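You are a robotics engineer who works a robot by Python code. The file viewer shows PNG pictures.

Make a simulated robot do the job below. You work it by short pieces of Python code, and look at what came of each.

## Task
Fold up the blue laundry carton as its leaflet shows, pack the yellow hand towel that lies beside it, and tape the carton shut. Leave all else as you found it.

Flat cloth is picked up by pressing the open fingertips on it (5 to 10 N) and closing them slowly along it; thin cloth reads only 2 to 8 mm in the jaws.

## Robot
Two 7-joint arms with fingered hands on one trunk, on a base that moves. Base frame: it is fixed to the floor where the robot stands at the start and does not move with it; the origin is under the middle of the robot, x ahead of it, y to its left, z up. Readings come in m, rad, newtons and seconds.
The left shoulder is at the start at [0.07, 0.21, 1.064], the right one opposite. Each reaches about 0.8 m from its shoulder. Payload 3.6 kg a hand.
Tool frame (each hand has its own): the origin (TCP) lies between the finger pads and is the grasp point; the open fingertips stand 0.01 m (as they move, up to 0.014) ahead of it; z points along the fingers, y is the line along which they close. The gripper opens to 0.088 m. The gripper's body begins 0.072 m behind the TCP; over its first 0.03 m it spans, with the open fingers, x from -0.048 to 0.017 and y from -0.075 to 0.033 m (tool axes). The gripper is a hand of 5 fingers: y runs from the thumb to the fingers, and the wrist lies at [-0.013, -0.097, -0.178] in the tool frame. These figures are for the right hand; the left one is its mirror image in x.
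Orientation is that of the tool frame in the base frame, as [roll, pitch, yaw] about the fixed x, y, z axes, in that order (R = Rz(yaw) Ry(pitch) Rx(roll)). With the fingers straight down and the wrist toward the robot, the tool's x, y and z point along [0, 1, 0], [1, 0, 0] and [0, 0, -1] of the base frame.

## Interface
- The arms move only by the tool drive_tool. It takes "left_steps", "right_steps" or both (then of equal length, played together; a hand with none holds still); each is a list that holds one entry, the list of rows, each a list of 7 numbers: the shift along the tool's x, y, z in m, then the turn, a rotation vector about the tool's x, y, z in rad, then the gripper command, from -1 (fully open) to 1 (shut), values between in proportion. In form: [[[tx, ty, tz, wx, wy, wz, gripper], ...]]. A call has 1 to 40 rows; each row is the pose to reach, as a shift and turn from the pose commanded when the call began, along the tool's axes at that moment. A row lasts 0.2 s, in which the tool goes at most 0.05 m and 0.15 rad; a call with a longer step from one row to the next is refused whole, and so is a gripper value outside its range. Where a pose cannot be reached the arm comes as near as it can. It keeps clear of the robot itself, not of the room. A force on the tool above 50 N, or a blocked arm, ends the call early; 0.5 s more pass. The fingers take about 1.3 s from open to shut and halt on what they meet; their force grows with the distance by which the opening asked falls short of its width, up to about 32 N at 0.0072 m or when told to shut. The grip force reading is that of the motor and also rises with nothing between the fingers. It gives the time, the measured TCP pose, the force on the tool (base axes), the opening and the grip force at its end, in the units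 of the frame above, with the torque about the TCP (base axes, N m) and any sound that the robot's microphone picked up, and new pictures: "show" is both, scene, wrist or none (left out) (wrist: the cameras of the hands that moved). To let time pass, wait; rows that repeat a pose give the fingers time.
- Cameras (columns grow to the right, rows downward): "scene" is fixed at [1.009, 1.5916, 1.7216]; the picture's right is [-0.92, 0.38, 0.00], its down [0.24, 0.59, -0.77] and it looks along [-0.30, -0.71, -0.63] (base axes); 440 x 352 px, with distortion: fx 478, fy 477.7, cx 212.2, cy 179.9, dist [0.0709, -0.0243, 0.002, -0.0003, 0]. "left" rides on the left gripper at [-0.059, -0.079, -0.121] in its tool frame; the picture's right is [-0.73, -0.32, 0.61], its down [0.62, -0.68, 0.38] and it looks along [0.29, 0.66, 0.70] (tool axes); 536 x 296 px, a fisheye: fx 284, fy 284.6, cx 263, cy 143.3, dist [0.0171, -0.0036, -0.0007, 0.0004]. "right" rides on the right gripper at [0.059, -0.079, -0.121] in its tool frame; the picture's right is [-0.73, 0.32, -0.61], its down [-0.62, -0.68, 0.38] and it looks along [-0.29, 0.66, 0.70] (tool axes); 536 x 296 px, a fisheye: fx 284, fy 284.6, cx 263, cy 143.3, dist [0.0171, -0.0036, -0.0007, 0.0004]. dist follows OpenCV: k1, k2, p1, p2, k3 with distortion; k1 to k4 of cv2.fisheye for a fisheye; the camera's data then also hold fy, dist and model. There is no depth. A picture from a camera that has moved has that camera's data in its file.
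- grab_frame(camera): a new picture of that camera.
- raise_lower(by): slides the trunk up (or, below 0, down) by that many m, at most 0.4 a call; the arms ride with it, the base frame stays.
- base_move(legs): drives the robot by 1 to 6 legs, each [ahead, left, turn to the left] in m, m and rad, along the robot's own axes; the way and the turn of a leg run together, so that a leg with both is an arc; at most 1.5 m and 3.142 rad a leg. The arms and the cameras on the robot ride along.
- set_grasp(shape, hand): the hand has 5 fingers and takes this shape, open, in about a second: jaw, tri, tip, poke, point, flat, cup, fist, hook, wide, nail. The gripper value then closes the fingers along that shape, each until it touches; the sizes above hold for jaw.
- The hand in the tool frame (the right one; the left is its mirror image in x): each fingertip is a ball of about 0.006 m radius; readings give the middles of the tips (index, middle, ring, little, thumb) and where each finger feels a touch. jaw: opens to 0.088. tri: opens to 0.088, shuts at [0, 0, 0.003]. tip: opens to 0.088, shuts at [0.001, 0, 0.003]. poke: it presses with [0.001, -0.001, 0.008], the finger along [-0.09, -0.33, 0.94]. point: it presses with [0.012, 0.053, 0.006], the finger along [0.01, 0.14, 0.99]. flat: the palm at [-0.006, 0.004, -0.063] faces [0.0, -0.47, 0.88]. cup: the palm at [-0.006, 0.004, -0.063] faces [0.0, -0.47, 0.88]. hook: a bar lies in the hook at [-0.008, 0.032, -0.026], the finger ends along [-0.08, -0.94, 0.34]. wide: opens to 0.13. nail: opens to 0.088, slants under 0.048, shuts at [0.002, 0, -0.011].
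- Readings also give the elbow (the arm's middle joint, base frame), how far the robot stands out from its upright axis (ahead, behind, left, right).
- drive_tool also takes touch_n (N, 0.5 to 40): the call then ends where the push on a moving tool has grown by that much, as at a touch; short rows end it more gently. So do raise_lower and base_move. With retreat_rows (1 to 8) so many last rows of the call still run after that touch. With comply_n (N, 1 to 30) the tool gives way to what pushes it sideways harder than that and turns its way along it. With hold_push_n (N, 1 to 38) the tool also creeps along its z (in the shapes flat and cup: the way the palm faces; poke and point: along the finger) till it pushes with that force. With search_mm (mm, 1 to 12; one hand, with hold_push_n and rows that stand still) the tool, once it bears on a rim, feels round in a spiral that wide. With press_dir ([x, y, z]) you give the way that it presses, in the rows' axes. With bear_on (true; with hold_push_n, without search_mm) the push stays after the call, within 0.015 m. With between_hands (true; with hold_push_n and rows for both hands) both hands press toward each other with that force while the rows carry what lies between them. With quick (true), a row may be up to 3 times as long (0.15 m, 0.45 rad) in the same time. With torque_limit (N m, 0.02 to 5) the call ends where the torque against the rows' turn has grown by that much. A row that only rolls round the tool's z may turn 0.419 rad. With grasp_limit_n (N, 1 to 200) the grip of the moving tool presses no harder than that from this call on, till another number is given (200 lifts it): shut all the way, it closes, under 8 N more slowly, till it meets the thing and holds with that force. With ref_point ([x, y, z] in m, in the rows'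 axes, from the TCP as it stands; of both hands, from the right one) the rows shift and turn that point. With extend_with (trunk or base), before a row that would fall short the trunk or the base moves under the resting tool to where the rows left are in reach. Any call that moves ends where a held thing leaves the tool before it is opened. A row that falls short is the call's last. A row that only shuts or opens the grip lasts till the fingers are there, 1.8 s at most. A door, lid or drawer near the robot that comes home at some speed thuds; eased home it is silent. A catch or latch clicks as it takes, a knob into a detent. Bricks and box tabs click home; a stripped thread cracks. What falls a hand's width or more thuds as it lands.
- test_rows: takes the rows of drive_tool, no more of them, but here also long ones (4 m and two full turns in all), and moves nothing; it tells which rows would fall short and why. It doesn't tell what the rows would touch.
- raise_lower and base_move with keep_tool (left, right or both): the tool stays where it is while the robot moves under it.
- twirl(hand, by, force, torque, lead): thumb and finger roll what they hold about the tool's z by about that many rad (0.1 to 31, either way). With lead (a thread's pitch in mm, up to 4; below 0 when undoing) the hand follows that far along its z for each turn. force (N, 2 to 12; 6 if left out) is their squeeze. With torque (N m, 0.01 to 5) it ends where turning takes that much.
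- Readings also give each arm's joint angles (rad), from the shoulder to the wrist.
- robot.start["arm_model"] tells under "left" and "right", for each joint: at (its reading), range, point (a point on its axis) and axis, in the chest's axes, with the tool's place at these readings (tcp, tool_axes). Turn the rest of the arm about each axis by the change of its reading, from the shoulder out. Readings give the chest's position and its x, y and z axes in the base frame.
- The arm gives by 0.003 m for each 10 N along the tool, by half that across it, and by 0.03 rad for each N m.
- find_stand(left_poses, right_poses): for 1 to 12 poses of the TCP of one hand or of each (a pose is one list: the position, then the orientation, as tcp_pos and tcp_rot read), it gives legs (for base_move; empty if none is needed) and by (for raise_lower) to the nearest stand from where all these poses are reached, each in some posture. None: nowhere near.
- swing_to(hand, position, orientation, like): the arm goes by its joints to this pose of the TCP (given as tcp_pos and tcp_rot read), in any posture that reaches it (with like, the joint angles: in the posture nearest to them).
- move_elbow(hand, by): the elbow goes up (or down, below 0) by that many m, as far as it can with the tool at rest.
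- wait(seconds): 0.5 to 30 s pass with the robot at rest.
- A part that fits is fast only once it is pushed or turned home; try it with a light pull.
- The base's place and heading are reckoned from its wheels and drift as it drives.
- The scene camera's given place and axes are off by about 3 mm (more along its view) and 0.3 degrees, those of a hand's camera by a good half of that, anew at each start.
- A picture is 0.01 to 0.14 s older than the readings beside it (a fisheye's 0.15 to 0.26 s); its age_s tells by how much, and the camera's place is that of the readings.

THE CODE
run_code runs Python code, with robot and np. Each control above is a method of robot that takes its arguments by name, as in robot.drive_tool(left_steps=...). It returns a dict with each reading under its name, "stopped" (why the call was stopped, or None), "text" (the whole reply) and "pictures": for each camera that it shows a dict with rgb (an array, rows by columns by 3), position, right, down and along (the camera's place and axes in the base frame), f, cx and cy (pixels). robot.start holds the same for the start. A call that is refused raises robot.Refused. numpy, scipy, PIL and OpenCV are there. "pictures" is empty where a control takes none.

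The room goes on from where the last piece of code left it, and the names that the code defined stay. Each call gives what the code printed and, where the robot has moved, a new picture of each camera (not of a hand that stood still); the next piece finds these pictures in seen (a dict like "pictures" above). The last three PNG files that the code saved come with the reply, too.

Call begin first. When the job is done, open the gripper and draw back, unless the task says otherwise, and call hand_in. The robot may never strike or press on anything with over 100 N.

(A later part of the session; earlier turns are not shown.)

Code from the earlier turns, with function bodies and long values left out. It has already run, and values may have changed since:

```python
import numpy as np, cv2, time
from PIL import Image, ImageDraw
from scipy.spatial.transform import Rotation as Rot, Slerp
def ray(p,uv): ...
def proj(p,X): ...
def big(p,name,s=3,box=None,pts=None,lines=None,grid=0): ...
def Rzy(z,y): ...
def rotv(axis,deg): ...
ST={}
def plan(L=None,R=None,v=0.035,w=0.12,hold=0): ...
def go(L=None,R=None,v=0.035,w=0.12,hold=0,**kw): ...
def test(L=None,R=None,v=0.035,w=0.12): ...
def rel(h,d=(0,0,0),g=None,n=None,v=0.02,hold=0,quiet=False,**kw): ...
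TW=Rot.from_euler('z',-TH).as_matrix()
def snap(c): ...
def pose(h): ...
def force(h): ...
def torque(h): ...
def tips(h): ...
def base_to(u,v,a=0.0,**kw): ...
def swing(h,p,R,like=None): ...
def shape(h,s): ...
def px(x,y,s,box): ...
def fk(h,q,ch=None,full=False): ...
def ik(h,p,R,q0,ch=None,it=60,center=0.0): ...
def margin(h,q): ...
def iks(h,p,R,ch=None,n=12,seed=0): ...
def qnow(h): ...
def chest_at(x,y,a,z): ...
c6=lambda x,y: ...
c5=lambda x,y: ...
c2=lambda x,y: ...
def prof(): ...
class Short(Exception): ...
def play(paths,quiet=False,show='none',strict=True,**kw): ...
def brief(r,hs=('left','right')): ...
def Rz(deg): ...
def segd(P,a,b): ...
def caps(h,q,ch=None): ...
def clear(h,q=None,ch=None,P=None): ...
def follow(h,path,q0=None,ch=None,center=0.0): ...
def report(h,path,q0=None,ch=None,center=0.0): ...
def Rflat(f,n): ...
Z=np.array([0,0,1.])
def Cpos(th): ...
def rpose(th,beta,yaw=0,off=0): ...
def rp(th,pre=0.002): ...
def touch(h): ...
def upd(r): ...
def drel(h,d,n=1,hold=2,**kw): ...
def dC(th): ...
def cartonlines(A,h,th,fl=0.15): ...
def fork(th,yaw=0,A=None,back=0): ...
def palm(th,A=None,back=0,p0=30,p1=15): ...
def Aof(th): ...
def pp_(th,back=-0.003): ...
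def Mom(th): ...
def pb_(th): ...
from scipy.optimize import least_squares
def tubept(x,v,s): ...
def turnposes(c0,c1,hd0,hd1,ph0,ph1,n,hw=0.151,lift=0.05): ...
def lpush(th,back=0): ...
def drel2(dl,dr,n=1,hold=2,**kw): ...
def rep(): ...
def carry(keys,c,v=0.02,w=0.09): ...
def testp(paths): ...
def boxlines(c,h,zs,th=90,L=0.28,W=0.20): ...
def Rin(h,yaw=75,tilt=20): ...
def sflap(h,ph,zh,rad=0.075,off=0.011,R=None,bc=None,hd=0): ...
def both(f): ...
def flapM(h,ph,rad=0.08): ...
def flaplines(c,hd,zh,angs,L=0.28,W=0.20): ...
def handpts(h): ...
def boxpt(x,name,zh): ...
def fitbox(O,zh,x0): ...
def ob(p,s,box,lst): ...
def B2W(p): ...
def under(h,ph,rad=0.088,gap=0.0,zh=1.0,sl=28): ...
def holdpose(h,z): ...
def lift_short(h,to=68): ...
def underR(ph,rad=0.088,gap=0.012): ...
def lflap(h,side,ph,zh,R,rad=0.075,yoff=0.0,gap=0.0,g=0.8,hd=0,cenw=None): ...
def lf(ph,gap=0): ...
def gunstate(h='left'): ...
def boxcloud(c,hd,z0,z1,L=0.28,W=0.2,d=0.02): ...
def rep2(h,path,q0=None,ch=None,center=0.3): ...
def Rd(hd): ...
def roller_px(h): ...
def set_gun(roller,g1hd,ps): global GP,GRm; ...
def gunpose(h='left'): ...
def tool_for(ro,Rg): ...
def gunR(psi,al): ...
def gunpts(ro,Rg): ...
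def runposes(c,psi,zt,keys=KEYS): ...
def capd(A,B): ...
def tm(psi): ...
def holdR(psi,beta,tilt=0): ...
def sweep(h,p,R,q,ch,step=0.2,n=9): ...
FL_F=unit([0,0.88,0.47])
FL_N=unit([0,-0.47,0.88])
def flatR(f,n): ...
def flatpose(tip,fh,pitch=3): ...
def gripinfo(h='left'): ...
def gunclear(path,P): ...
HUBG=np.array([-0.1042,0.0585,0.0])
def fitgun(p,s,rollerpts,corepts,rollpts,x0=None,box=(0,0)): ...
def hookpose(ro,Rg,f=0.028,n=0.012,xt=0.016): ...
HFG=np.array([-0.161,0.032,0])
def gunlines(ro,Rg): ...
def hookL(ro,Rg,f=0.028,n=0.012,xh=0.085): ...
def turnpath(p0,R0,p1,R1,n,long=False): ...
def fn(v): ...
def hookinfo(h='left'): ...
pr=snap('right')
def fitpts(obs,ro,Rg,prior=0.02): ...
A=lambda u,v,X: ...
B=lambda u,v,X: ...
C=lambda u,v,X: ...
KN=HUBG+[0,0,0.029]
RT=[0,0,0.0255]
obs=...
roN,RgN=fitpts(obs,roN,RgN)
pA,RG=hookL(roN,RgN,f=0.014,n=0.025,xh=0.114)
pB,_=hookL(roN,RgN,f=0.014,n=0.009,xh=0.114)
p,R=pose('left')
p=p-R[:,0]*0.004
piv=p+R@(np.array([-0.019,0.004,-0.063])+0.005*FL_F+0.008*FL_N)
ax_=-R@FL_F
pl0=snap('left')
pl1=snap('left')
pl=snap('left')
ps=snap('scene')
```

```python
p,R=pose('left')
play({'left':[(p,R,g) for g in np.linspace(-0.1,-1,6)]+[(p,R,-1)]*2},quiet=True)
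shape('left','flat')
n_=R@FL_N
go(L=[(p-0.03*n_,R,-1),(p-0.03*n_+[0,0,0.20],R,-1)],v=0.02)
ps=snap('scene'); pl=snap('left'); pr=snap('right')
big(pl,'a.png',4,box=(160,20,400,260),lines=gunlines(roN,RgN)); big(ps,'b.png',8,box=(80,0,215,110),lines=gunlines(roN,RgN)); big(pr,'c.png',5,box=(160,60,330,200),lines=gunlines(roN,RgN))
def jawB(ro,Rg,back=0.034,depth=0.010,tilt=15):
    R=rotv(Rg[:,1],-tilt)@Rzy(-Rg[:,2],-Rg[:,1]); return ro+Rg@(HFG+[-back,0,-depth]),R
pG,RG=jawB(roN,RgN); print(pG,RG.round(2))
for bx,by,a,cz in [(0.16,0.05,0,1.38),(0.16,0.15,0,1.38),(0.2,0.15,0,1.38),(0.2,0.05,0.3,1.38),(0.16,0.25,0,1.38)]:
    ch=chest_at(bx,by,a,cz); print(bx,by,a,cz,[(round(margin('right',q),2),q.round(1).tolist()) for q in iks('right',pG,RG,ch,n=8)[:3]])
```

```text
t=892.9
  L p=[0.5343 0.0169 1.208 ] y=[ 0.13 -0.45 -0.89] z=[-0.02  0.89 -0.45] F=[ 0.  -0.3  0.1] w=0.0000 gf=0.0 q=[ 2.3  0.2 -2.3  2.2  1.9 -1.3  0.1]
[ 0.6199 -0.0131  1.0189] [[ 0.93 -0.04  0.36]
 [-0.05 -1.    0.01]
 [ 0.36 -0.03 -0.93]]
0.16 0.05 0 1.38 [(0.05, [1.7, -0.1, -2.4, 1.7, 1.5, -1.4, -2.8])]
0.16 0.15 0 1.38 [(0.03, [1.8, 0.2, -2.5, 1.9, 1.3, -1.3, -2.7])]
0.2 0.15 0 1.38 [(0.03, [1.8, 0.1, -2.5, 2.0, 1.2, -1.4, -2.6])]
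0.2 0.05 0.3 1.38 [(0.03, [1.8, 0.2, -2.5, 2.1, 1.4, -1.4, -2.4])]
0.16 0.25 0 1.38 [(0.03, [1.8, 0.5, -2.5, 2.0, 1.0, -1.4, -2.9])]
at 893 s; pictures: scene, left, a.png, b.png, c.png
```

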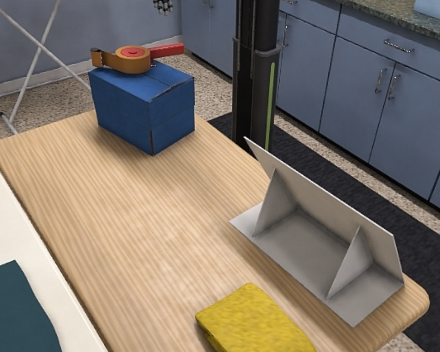

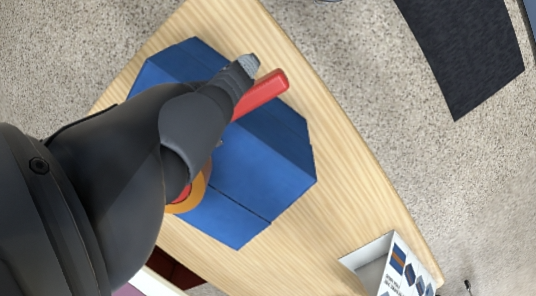

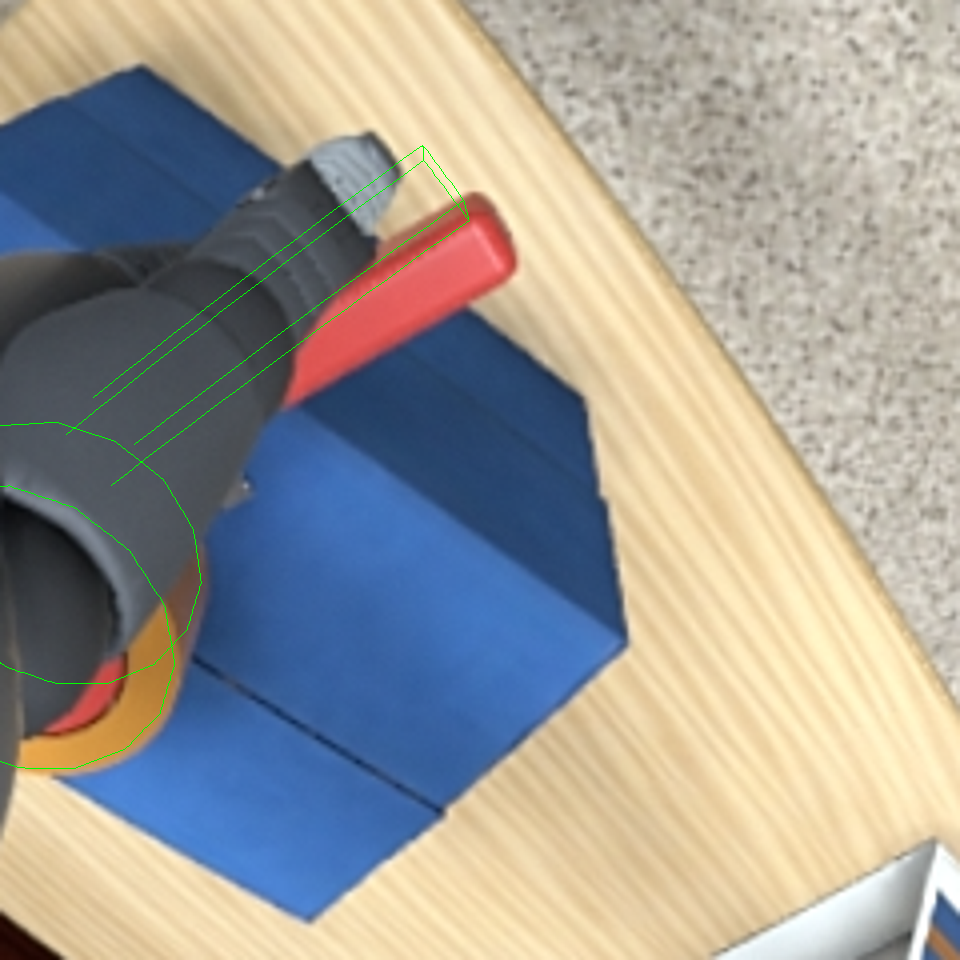

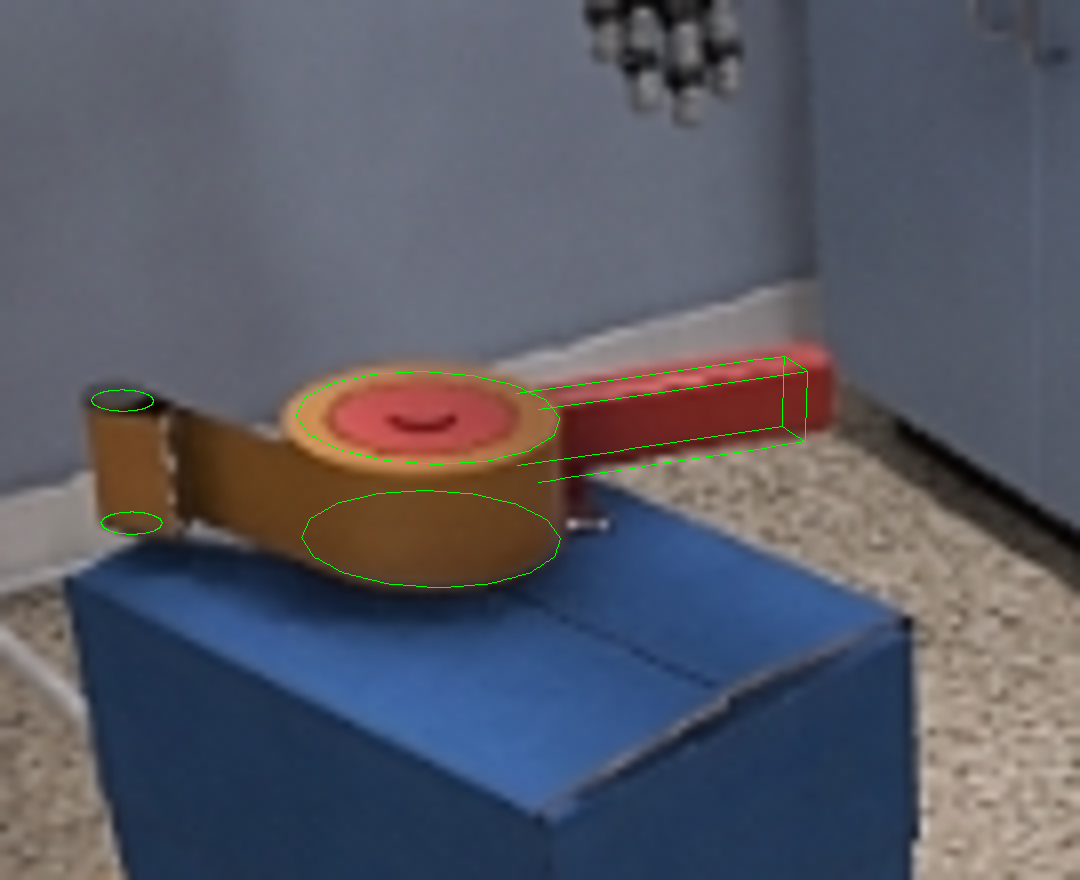

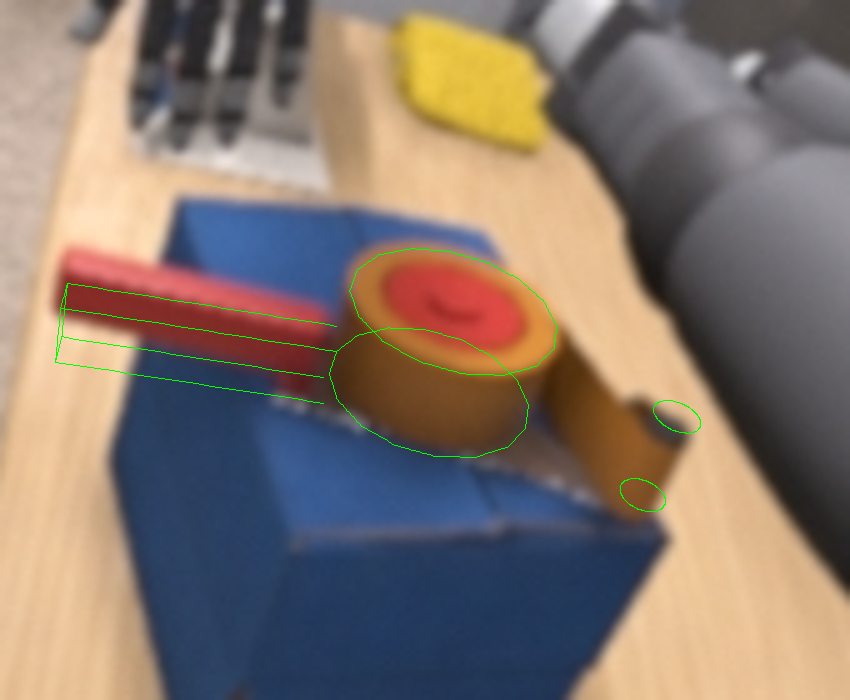

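```python
p,R,P,A=fk('right',qnow('right'),None,True); print('q7 axis in tool',(R.T@A[6]).round(2))
hubN=np.array([0.706,0.006,1.04])
for hd in (20,35,50):
  Rg=Rz(hd)@rotv([0,1,0],-4); ro=hubN-Rg@HUBG
  for tilt in (0,15):
    pG,RG=jawB(ro,Rg,tilt=tilt)
    for bx,by,a,cz in [(0.16,0.0,0,1.38),(0.16,0.12,0,1.38)]:
        ch=chest_at(bx,by,a,cz); print(hd,tilt,bx,by,[(round(margin('right',q),2),q.round(1).tolist()) for q in iks('right',pG,RG,ch,n=5)[:2]])
```

```text
q7 axis in tool [-0.   0.6  0.8]
20 0 0.16 0.0 [(0.03, [1.7, -0.0, -2.4, 1.6, 1.4, -1.4, 2.9])]
20 0 0.16 0.12 [(0.03, [1.7, 0.3, -2.4, 1.9, 1.2, -1.4, 2.9])]
20 15 0.16 0.0 []
20 15 0.16 0.12 []
35 0 0.16 0.0 [(0.03, [1.7, 0.1, -2.3, 1.7, 1.2, -1.4, 2.7])]
35 0 0.16 0.12 [(0.03, [1.7, 0.5, -2.3, 1.9, 0.9, -1.4, 2.6])]
35 15 0.16 0.0 []
35 15 0.16 0.12 [(0.03, [1.6, 0.7, -2.3, 2.0, 0.6, -1.4, 2.8]), (0.03, [-0.0, -0.2, -0.0, 2.0, -0.6, -1.4, 0.9])]
50 0 0.16 0.0 [(0.03, [1.6, 0.3, -2.2, 1.8, 0.9, -1.4, 2.4])]
50 0 0.16 0.12 [(0.03, [1.4, 0.7, -2.0, 1.9, 0.6, -1.4, 2.2]), (0.03, [0.2, -0.4, 0.1, 1.9, -0.6, -1.4, 0.4])]
50 15 0.16 0.0 [(0.03, [1.4, 0.5, -2.0, 1.9, 0.5, -1.4, 2.6]), (0.03, [0.1, -0.2, -0.3, 1.9, -0.5, -1.4, 1.0])]
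50 15 0.16 0.12 [(0.08, [0.9, 0.9, -1.4, 2.0, 0.3, -1.3, 2.1]), (0.03, [0.1, -0.0, -0.1, 2.0, -0.2, -1.4, 0.8])]
at 893 s; pictures: none, as the robot has not moved
```

```python
for hd in (-9,20,45):
  Rg=Rz(hd)@rotv([0,1,0],-4); ro=hubN-Rg@HUBG
  for tilt in (0,15):
    pG,RG=jawB(ro,Rg,tilt=tilt); s=''
    for bx,by,a,cz in [(0.05,0.15,0,1.38),(0.02,0.25,0,1.38),(0.08,0.35,0,1.38),(0.0,0.25,0,1.25)]:
        ch=chest_at(bx,by,a,cz); s+=str([(round(margin('right',q),2),q.round(1).tolist()) for q in iks('right',pG,RG,ch,n=4)[:1]])+' '
    print(hd,tilt,s)
```

```text
-9 0 [(0.03, [1.7, 0.1, -2.5, 1.1, 1.7, -1.4, 2.8])] [(0.03, [1.6, 0.3, -2.4, 1.1, 1.5, -1.4, 2.6])] [(0.03, [1.6, 0.7, -2.3, 1.4, 1.3, -1.4, 2.6])] [] 
-9 15 [] [(0.03, [1.6, 0.4, -2.3, 1.3, 1.2, -1.4, 2.9])] [(0.06, [0.5, -0.3, 0.5, 1.6, -1.0, -1.4, 1.3])] [(0.03, [2.0, 0.3, -2.4, 1.4, 1.5, -1.4, 2.8])] 
20 0 [(0.03, [1.6, 0.4, -2.2, 1.4, 1.1, -1.4, 2.5])] [(0.09, [0.7, -0.3, 0.5, 1.3, -1.0, -1.3, 0.9])] [(0.14, [0.6, -0.2, 0.7, 1.5, -0.8, -1.3, 0.6])] [(0.04, [1.8, 0.6, -2.2, 1.3, 1.3, -1.4, 2.1])] 
20 15 [(0.07, [0.3, -0.3, 0.1, 1.6, 2.3, 1.3, -1.9])] [(0.16, [0.5, -0.2, 0.4, 1.5, 2.4, 1.2, -2.1])] [(0.16, [0.9, 1.1, -1.3, 1.7, 0.5, -1.3, 2.2])] [(0.06, [1.7, 0.8, -2.0, 1.6, 0.9, -1.3, 2.3])] 
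45 0 [(0.15, [1.3, 0.6, -1.8, 1.4, 0.7, -1.3, 1.9])] [(0.28, [1.2, 0.7, -1.6, 1.3, 0.7, -1.1, 1.6])] [(0.37, [1.0, 1.0, -1.4, 1.4, 0.7, -1.0, 1.5])] [(0.2, [1.6, 0.8, -1.8, 1.3, 1.0, -1.2, 1.5])] 
45 15 [(0.23, [1.0, 0.8, -1.4, 1.6, 0.4, -1.2, 1.9])] [(0.47, [1.0, 0.9, -1.3, 1.4, 0.6, -0.9, 1.7])] [(0.64, [0.9, 1.1, -1.3, 1.5, 0.6, -0.8, 1.6])] [(0.32, [1.4, 0.9, -1.5, 1.5, 0.8, -1.1, 1.6])]
at 893 s; pictures: none, as the robot has not moved
```

```python
def nudge(hd,gap=0,z=1.024,hub=hubN):
    R=flatR(-Z,Rz(hd)@[0,1,0]); tip=np.array([hub[0],hub[1],z])+Rz(hd)@[-0.165,-0.010+gap,0]
    return (tip-R@[0.009,0.088,-0.016],R,-1)
p0=nudge(-5,0.035,1.13); W=[p0,nudge(-5,0.035)]; test(L=W)
go(L=W,v=0.025)
go(L=[nudge(-5),nudge(5),nudge(15),nudge(22)],v=0.008,w=0.05)
pr=snap('right'); big(pr,'c.png',5,box=(160,60,330,200)); ps=snap('scene'); big(ps,'b.png',8,box=(80,0,215,110),lines=gunlines(hubN-Rz(22)@HUBG,Rz(22)))
```

```text
7 rows: every row is in reach
left fingertips at the last pose, as now bent (base frame): [[0.502, 0.164, 1.032], [0.52, 0.167, 1.023], [0.538, 0.165, 1.03], [0.557, 0.168, 1.052], [0.478, 0.156, 1.069]]
t=895.2
  L p=[0.5405 0.0978 1.0927] y=[-0.04 -0.47 -0.88] z=[ 0.07  0.88 -0.47] F=[-0.3  0.1  0.8] w=0.0000 gf=0.0 q=[ 2.   0.4 -2.5  2.2  1.5 -1.2 -0. ]
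t=898.8
  L p=[ 0.5244 -0.0136  1.0952] y=[ 0.17 -0.44 -0.88] z=[-0.33  0.82 -0.47] F=[ 0.1 -0.4 -0.1] w=0.0000 gf=0.2 q=[ 1.9  0.2 -2.3  1.9  1.8 -1.3  0.3]
  left_touch: [-, [0.0084, 0.078, -0.0402], -, -, -]
at 899 s; pictures: scene, left, c.png, b.png
```

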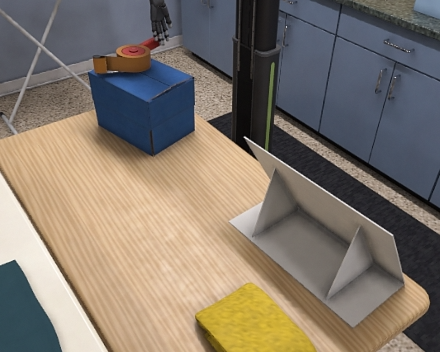

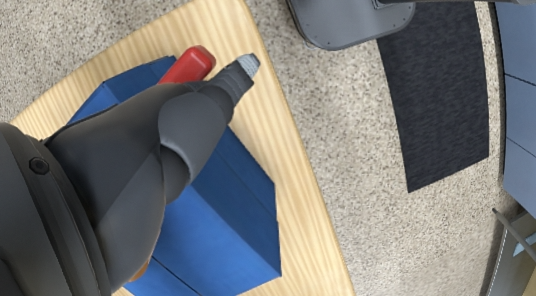

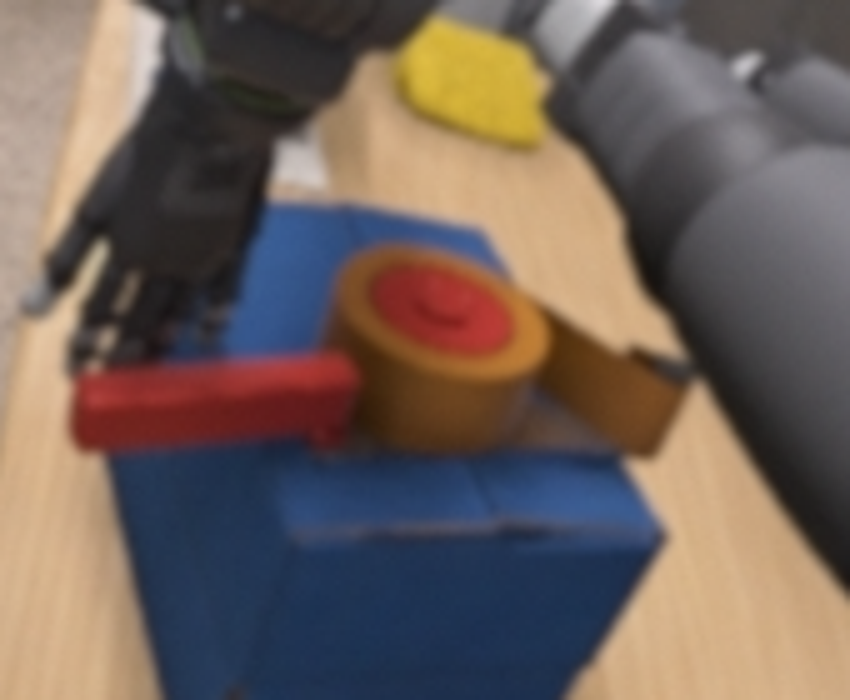

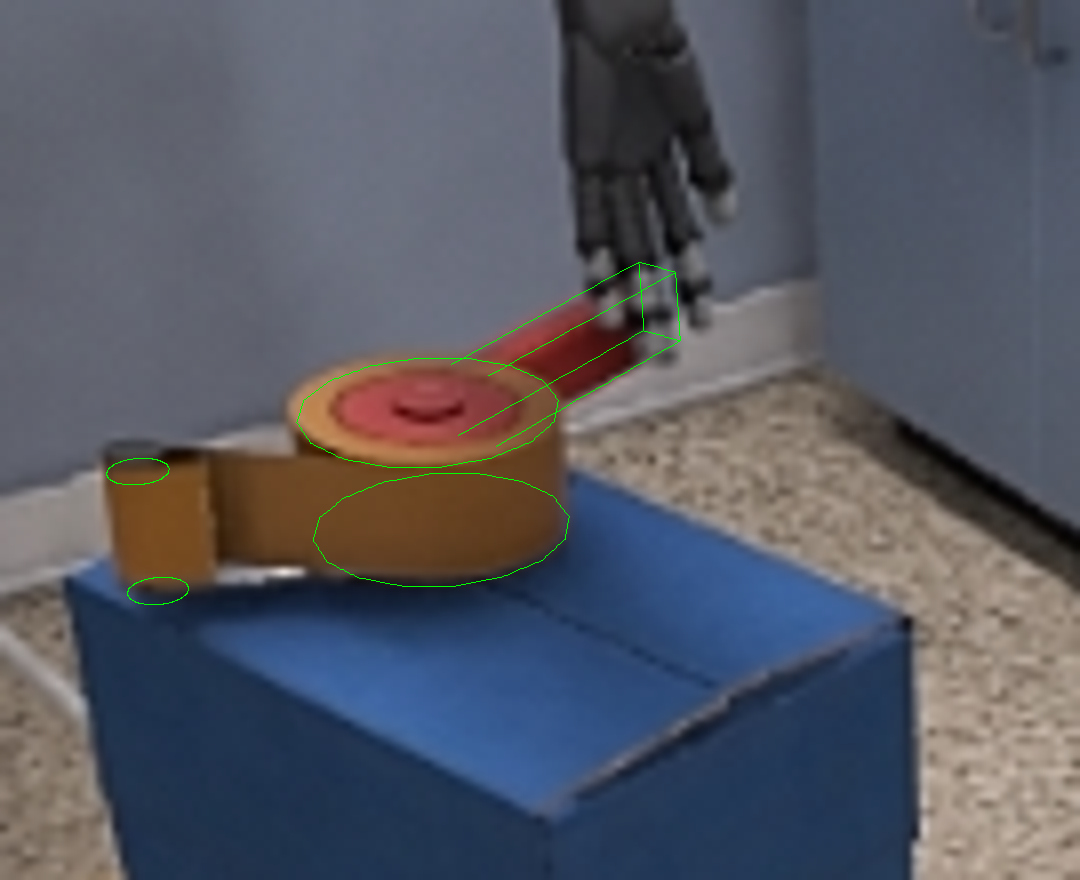

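```python
go(L=[nudge(30),nudge(40)],v=0.008,w=0.05)
go(L=[nudge(35),nudge(30,0.01,1.12)],v=0.02)
ps=snap('scene'); big(ps,'b.png',8,box=(80,0,215,110),lines=gunlines(hubN-Rz(44)@HUBG,Rz(44)))
# park poses (relative to present base y=-0.14): left hand high, in front of left shoulder
Lp=flatpose([0.66,0.16,1.25],-10,20); Rg=Rz(44)@rotv([0,1,0],-4); pG,RG=jawB(hubN-Rg@HUBG,Rg)
W=[(Lp[0],Lp[1],-1)]; pa=plan(L=W); rep2('left',pa['left']); testp(pa)
```

```text
t=901.2
  L p=[ 0.5447 -0.073   1.0941] y=[ 0.31 -0.36 -0.88] z=[-0.57  0.67 -0.48] F=[0.2 0.2 0.1] w=0.0000 gf=0.1 q=[ 1.8  0.1 -2.2  1.7  2.  -1.3  0.4]
  left_touch: [-, [0.0089, 0.0748, -0.0403], -, -, -]
t=903.1
  L p=[ 0.5277 -0.033   1.1917] y=[ 0.24 -0.4  -0.88] z=[-0.44  0.77 -0.47] F=[0.3 0.8 0.1] w=0.0000 gf=0.1 q=[ 2.2  0.2 -2.2  1.9  2.2 -1.3  0.3]
left err 0.001 0.003 marg 0.03 leaf 0.413 box 0.146 qend [ 1.03  1.84 -1.06  2.48  1.13 -0.79  0.74]
13 rows: every row is in reach
at 903 s; pictures: scene, left, b.png
```

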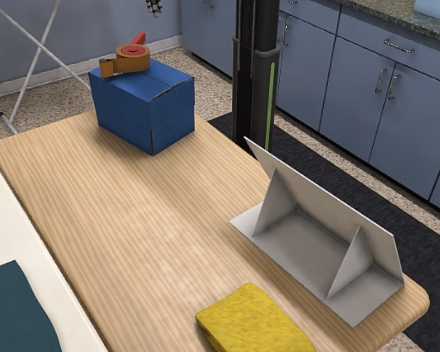

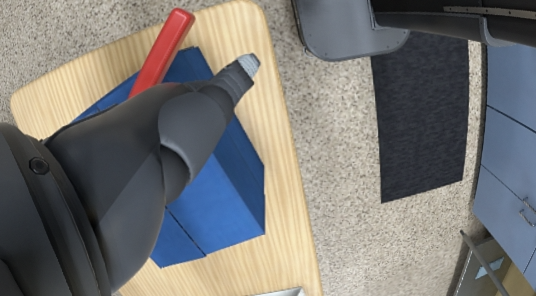

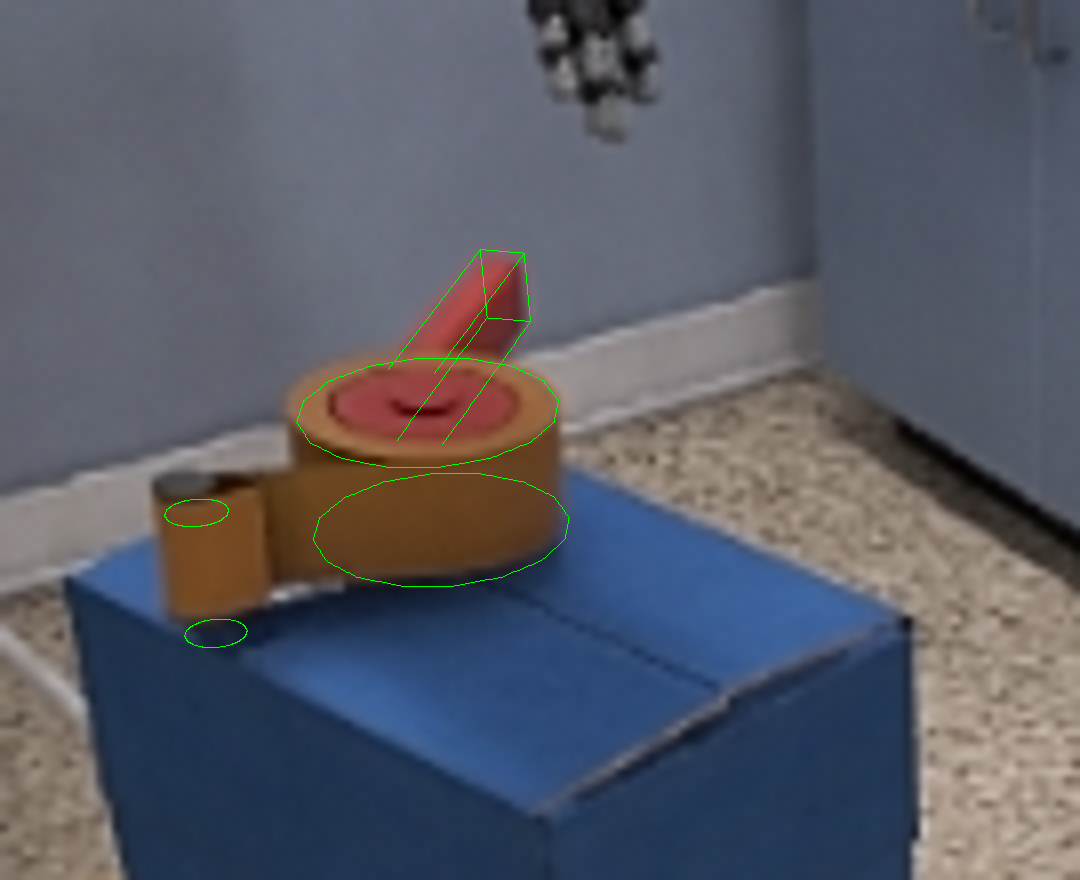

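```python
go(L=W); shape('right','jaw')
base_to(0.05,0.20,0); print(clear('left'))
q,e,a=ik('right',pG+[0,0,0.13],RG,np.array([1.0,0.9,-1.3,1.4,0.6,-0.9,1.7]),None,60,0.5); print(q.round(2),e,a)
swing('right',pG+[0,0,0.13],RG,like=q)
pr=snap('right'); ps=snap('scene'); pl=snap('left'); roN,RgN=hubN-Rg@HUBG,Rg
big(pr,'a.png',2,lines=gunlines(roN,RgN),grid=20)
```

```text
t=906.3
  L p=[0.5792 0.1829 1.2195] y=[ 0.98 -0.17  0.14] z=[ 0.14 -0.03 -0.99] F=[ 0.7 -0.1  0.2] w=0.0000 gf=0.0 q=[ 2.3  1.8 -2.2  2.5  1.1 -1.1  0.6]
t=910.4
  L p=[0.4573 0.5266 1.2186] y=[ 0.98 -0.15  0.14] z=[ 0.14 -0.03 -0.99] F=[-0.8 -0.5 -0.4] w=0.0000 gf=0.0 q=[ 2.3  1.8 -2.1  2.5  1.1 -1.1  0.6]
  R p=[ 0.4487 -0.1135  1.2976] y=[0.38 0.88 0.28] z=[-0.24  0.39 -0.89] F=[-0.1  0.7  0.6] w=0.0879 gf=0.1 q=[ 2.1  1.5 -2.   1.8  2.6 -1.4 -0.9]
base [0.04   0.2053 0.005 ]
0.282
[ 1.54  1.02 -1.69  1.84  0.79 -1.24  1.93] 6.8868958559863444e-06 2.5141338729475765e-05
t=913.9
  R p=[ 0.6584 -0.0746  1.1524] y=[ 0.69 -0.72  0.  ] z=[ 0.23  0.22 -0.95] F=[-0.2  0.   0. ] w=0.0879 gf=0.0 q=[ 1.5  1.  -1.6  1.8  0.8 -1.3  1.9]
at 914 s; pictures: scene, right, left, a.png
```

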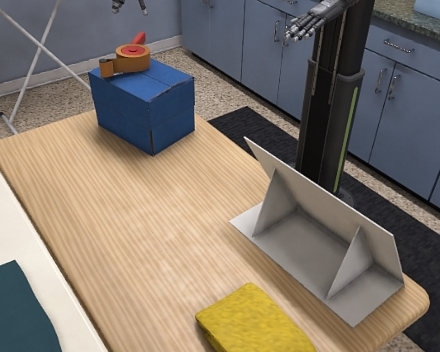

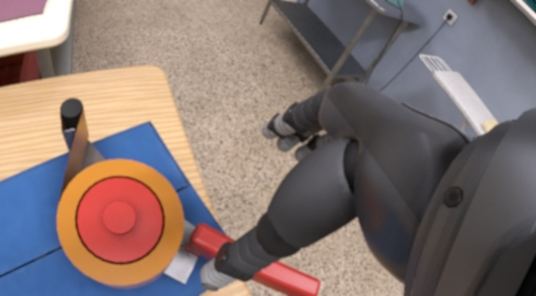

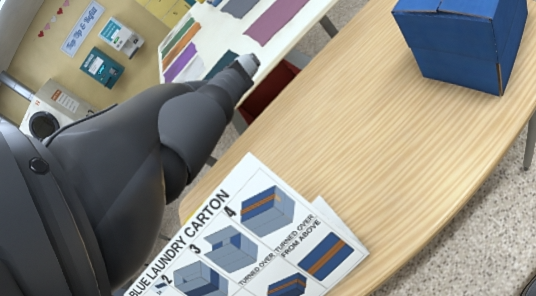

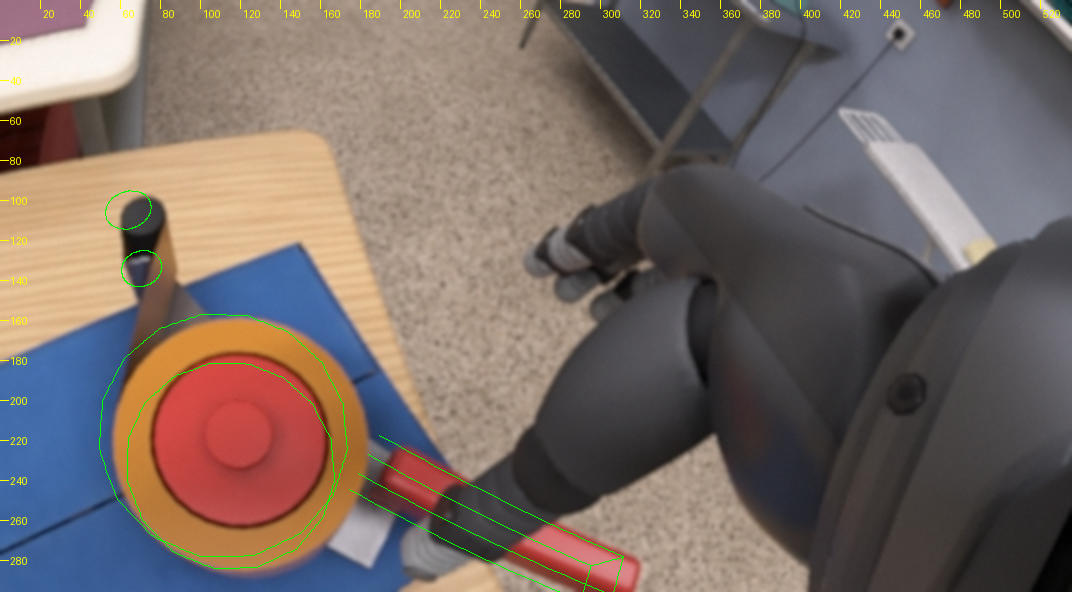

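```python
A=lambda u,v,X:(pr,px(u,v,2,(0,0)),X); B=lambda u,v,X:(ps,px(u,v,8,(80,0)),X)
obs=[A(238,434,KN),A(143,215,RT),A(641,562,[-0.289,0.022,0.0155]),A(403,444,[-0.161,0.022,0.0155]),B(423,400,KN),B(183,485,RT)]
roN,RgN=fitpts(obs,roN,RgN)
pG,RG=jawB(roN,RgN,back=0.036,depth=0.008,tilt=15); print(pG)
go(R=[(pG+[0,0,0.05],RG,-0.3)],v=0.02); go(R=[(pG,RG,-0.3)],v=0.008,hold=1); print(tips('right'))
pr=snap('right'); big(pr,'a.png',2,lines=gunlines(roN,RgN))
```

```text
res px [1.2, 0.8, 0.3, 2.2, 1.2, 1.8] roller [0.8175 0.0269 1.0463] g1 [0.726 0.685 0.055] g3 [-0.068 -0.008  0.998]
[ 0.6531 -0.0847  1.0261]
t=915.2
  R p=[ 0.6545 -0.0842  1.077 ] y=[ 0.69 -0.73  0.03] z=[ 0.25  0.19 -0.95] F=[-0.1  0.  -0.3] w=0.0561 gf=0.0 q=[ 1.3  1.  -1.7  1.8  0.6 -1.2  2. ]
t=917.2
  R p=[ 0.6532 -0.0847  1.0265] y=[ 0.69 -0.73  0.05] z=[ 0.26  0.18 -0.95] F=[ 0.   0.6 -0.4] w=0.0593 gf=0.1 q=[ 1.2  0.9 -1.7  1.7  0.5 -1.1  2.1]
[[ 0.6819 -0.1059  1.026 ]
 [ 0.6717 -0.1155  1.0227]
 [ 0.6612 -0.1255  1.0213]
 [ 0.6502 -0.1354  1.0267]
 [ 0.6297 -0.0592  1.0221]]
at 917 s; pictures: scene, right, a.png
```

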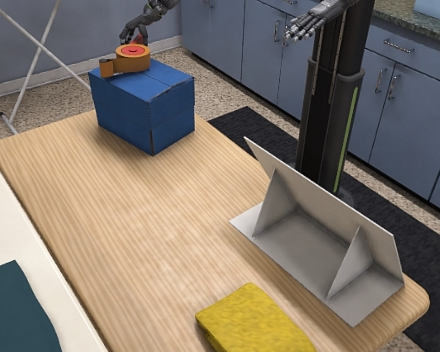

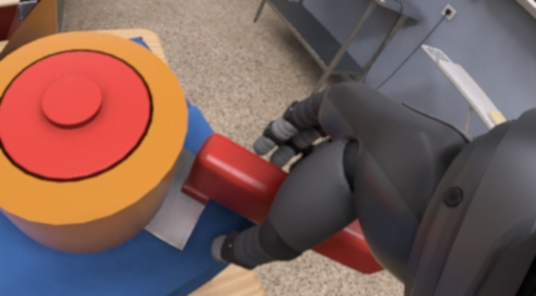

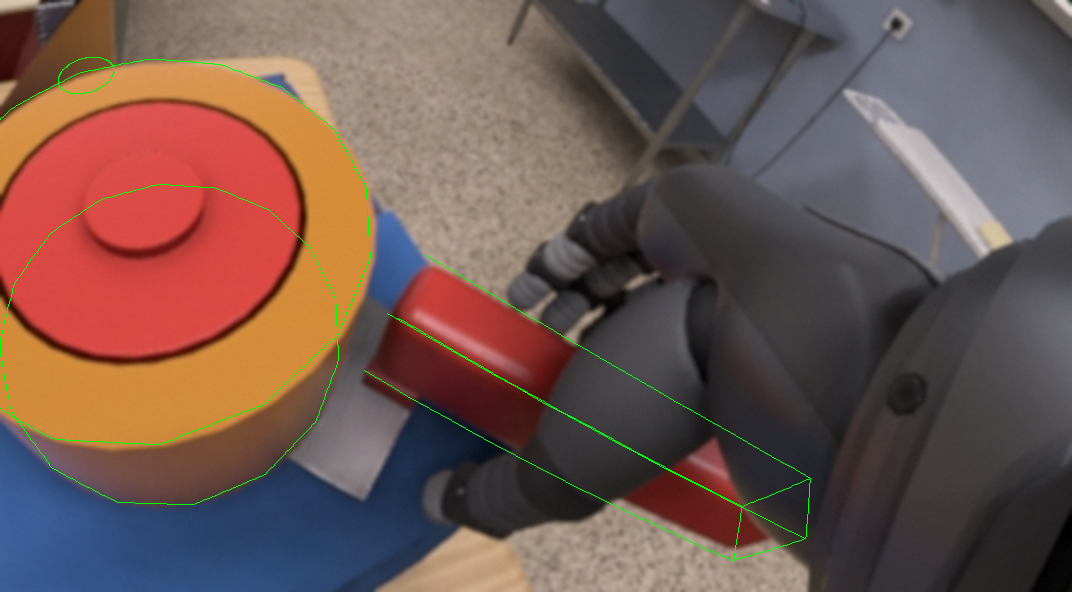

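```python
def ginfo(h='right'):
    print(' w %.4f gf %.1f F'%(ST[h+'_width'],ST[h+'_gripper_force']),force(h).round(1),'M',torque(h).round(2),'\n  touch',ST.get(h+'_touch'),'\n  tips',np.array(ST[h+'_fingertips']).round(4).tolist())
rel('right',g=1,hold=3,grasp_limit_n=200); ginfo()
pr=snap('right'); big(pr,'a.png',2,lines=gunlines(roN,RgN))
```

```text
t=919.9
  R p=[ 0.6528 -0.0846  1.0265] y=[ 0.69 -0.73  0.05] z=[ 0.26  0.18 -0.95] F=[-1.2 -0.7  0.3] w=0.0107 gf=32.2 q=[ 1.2  0.9 -1.7  1.7  0.5 -1.1  2.1]
  left_mean force: [-0.09, 0.06, -0.01]
  right_mean force: [-0.18, -0.14, 0.3]
  right_touch: [[0.0053, 0.008, 0.0044], [-0.0084, 0.0076, 0.0036], [-0.0229, 0.0083, -0.0002], -, [0.0008, -0.014, 0.0028]]
 w 0.0107 gf 32.2 F [-1.2 -0.7  0.3] M [-0.07 -0.03  0.07] 
  touch [[0.0053, 0.008, 0.0044], [-0.0084, 0.0076, 0.0036], [-0.0229, 0.0083, -0.0002], None, [0.0008, -0.014, 0.0028]] 
  tips [[0.0056, 0.0119, 0.0041], [-0.0086, 0.0112, 0.0029], [-0.0229, 0.0126, -0.0001], [-0.0362, 0.0325, -0.0095], [-0.0005, -0.0161, 0.0027]]
at 920 s; pictures: scene, right, a.png
```

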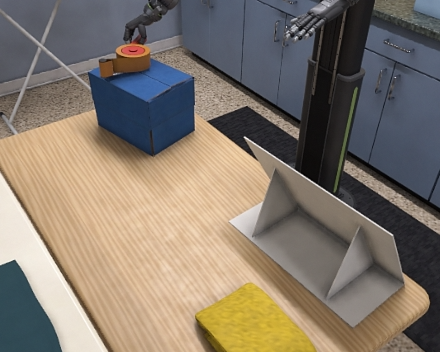

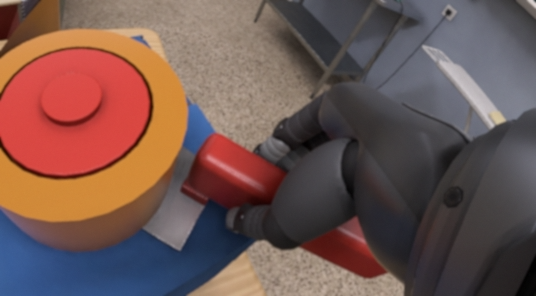

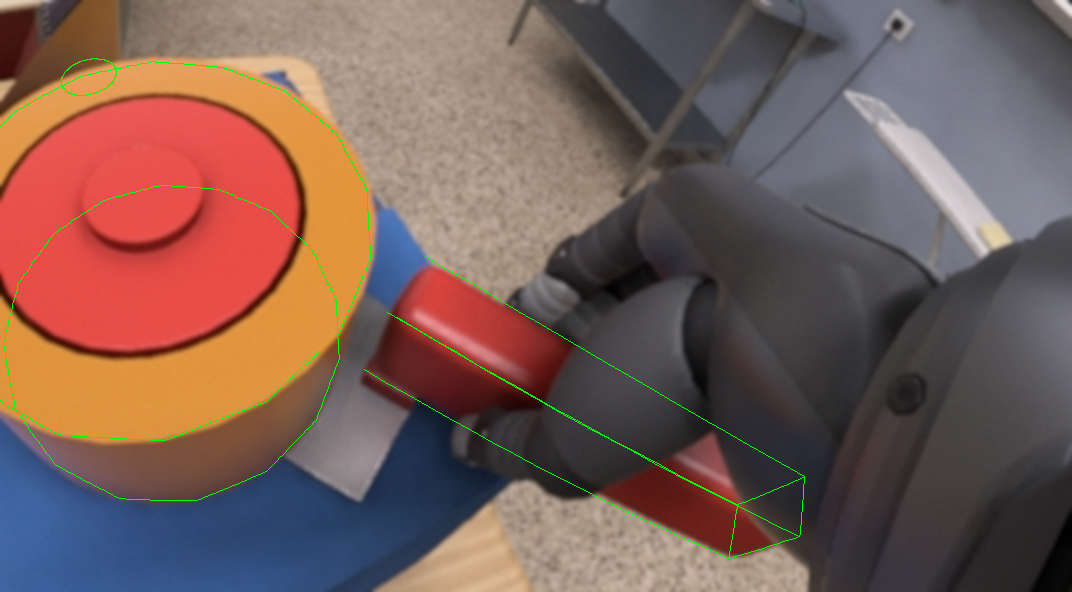

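```python
ims=[]
for k in range(3):
    rel('right',(0,0,0.015),v=0.004,hold=2,quiet=True); ginfo(); ims.append(snap('right')['rgb'])
Image.fromarray(np.vstack(ims)).save('a.png'); ps=snap('scene'); big(ps,'b.png',8,box=(80,0,215,110))
```

```text
w 0.0105 gf 32.0 F [ 0.1  1.2 -3.1] M [-0.07  0.08  0.05] 
  touch [[0.0054, 0.0088, 0.0045], [-0.0083, 0.0076, 0.0034], [-0.0228, 0.0083, -0.0002], None, [-0.0004, -0.014, 0.0033]] 
  tips [[0.0056, 0.0119, 0.0041], [-0.0086, 0.0112, 0.0029], [-0.0234, 0.0107, 0.0001], [-0.0362, 0.0325, -0.0095], [-0.0005, -0.0161, 0.0027]]
 w 0.0104 gf 31.8 F [-0.5  0.7 -2.6] M [-0.1   0.1   0.04] 
  touch [[0.0057, 0.009, 0.004], [-0.0081, 0.0084, 0.0032], [-0.0222, 0.007, -0.0002], None, [0.0008, -0.0135, 0.003]] 
  tips [[0.0045, 0.0117, 0.0034], [-0.0086, 0.0112, 0.0029], [-0.0234, 0.0107, 0.0001], [-0.0362, 0.0325, -0.0095], [0.0003, -0.0171, 0.0027]]
 w 0.0105 gf 32.0 F [-0.7  1.8 -1.9] M [-0.13  0.11 -0.03] 
  touch [[0.0043, 0.0085, 0.0041], [-0.009, 0.0063, 0.0013], [-0.0218, 0.0062, -0.0006], None, [0.0012, -0.0141, 0.0037]] 
  tips [[0.0045, 0.0117, 0.0034], [-0.0085, 0.0113, 0.0023], [-0.023, 0.0103, 0.0002], [-0.0362, 0.0325, -0.0095], [0.0003, -0.0171, 0.0027]]
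at 924 s; pictures: scene, right, a.png, b.png
```

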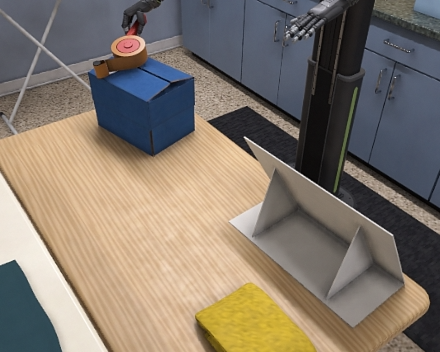

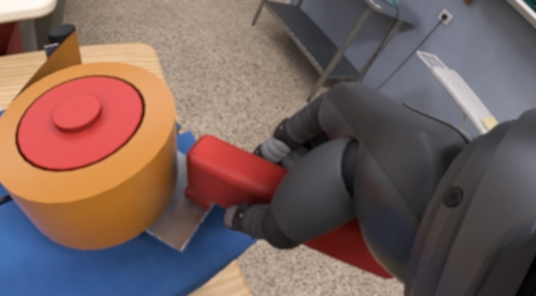

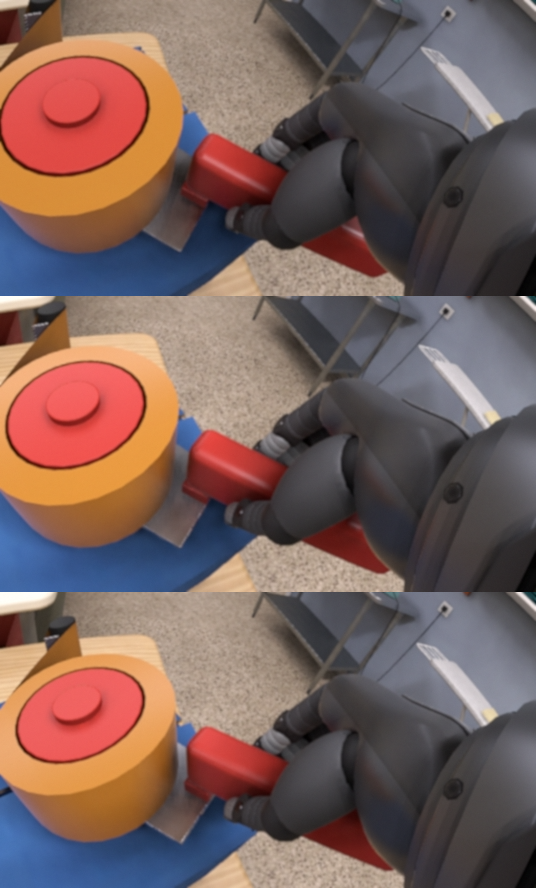

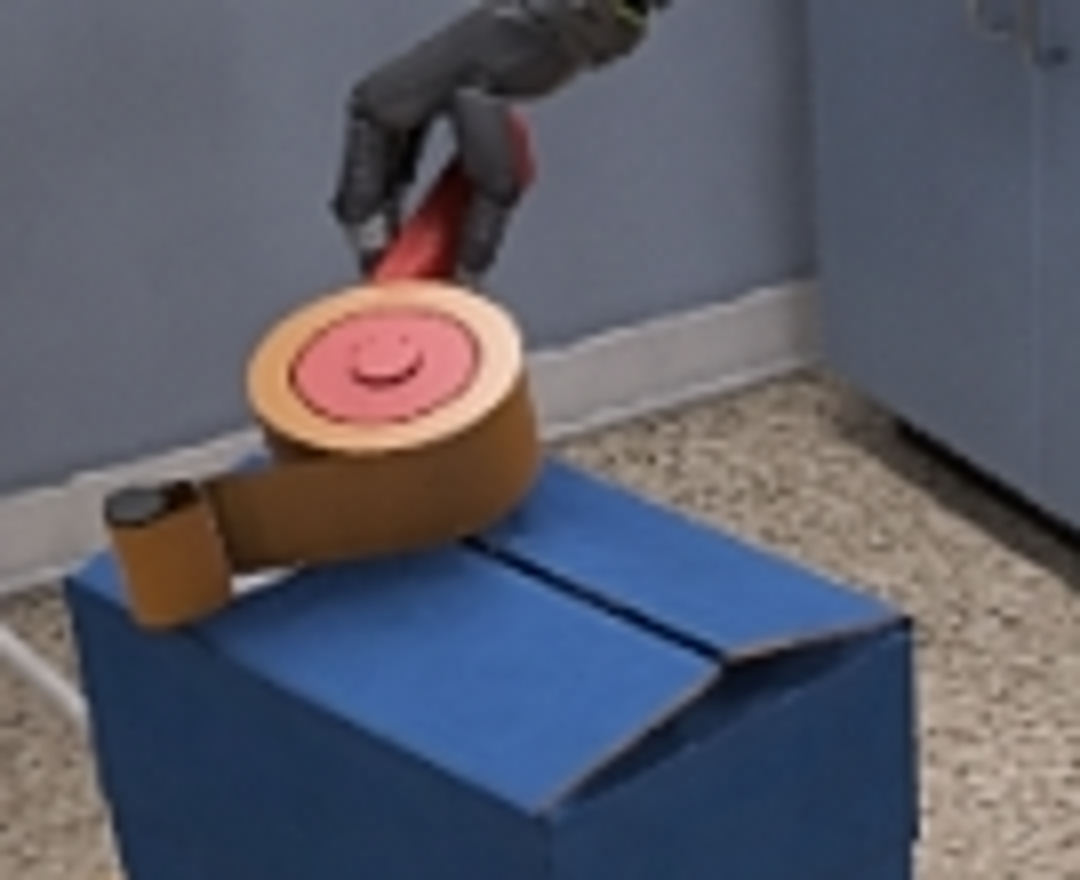

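```python
ims=[]
for k in range(3):
    rel('right',(0,0,0.018),v=0.005,hold=3,quiet=True); ginfo(); print(TW@np.array(ST['right_mean force'])); ims.append(snap('right')['rgb'])
Image.fromarray(np.vstack(ims)).save('a.png'); ps=snap('scene'); big(ps,'b.png',8,box=(80,0,215,110))
```

```text
w 0.0106 gf 32.0 F [-0.  -0.2 -3.6] M [-0.15  0.06 -0.03] 
  touch [[0.0052, 0.0094, 0.0033], [-0.0083, 0.0081, 0.0017], [-0.0206, 0.0074, -0.0034], None, [-0.0002, -0.0133, 0.0016]] 
  tips [[0.0045, 0.0117, 0.0034], [-0.0085, 0.0113, 0.0023], [-0.0236, 0.0081, 0.0], [-0.0362, 0.0325, -0.0095], [0.0003, -0.0176, 0.0038]]
[ 0.7957  0.6078 -2.68  ]
 w 0.0104 gf 32.1 F [ 0.3  0.2 -4. ] M [-0.23  0.12 -0.03] 
  touch [[0.0055, 0.0082, 0.0041], [-0.0088, 0.008, 0.0015], [-0.0197, 0.0077, -0.0052], None, [-0.0027, -0.0147, 0.0017]] 
  tips [[0.0049, 0.0105, 0.0039], [-0.0085, 0.0113, 0.0023], [-0.0229, 0.0075, -0.0009], [-0.0362, 0.0325, -0.0095], [-0.0026, -0.0165, 0.003]]
[-0.1203  0.1917 -3.47  ]
 w 0.0103 gf 32.4 F [ 0.2  0.8 -3.4] M [-0.24  0.17  0.01] 
  touch [[0.0054, 0.0077, 0.0038], [-0.0086, 0.0078, 0.0015], [-0.021, 0.0076, -0.0049], None, [-0.0023, -0.0142, 0.0023]] 
  tips [[0.0051, 0.0104, 0.0041], [-0.0085, 0.0113, 0.0023], [-0.023, 0.0064, -0.0004], [-0.0362, 0.0325, -0.0095], [-0.0023, -0.0177, 0.003]]
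[-0.2195 -0.0626 -4.22  ]
at 929 s; pictures: scene, right, a.png, b.png
```

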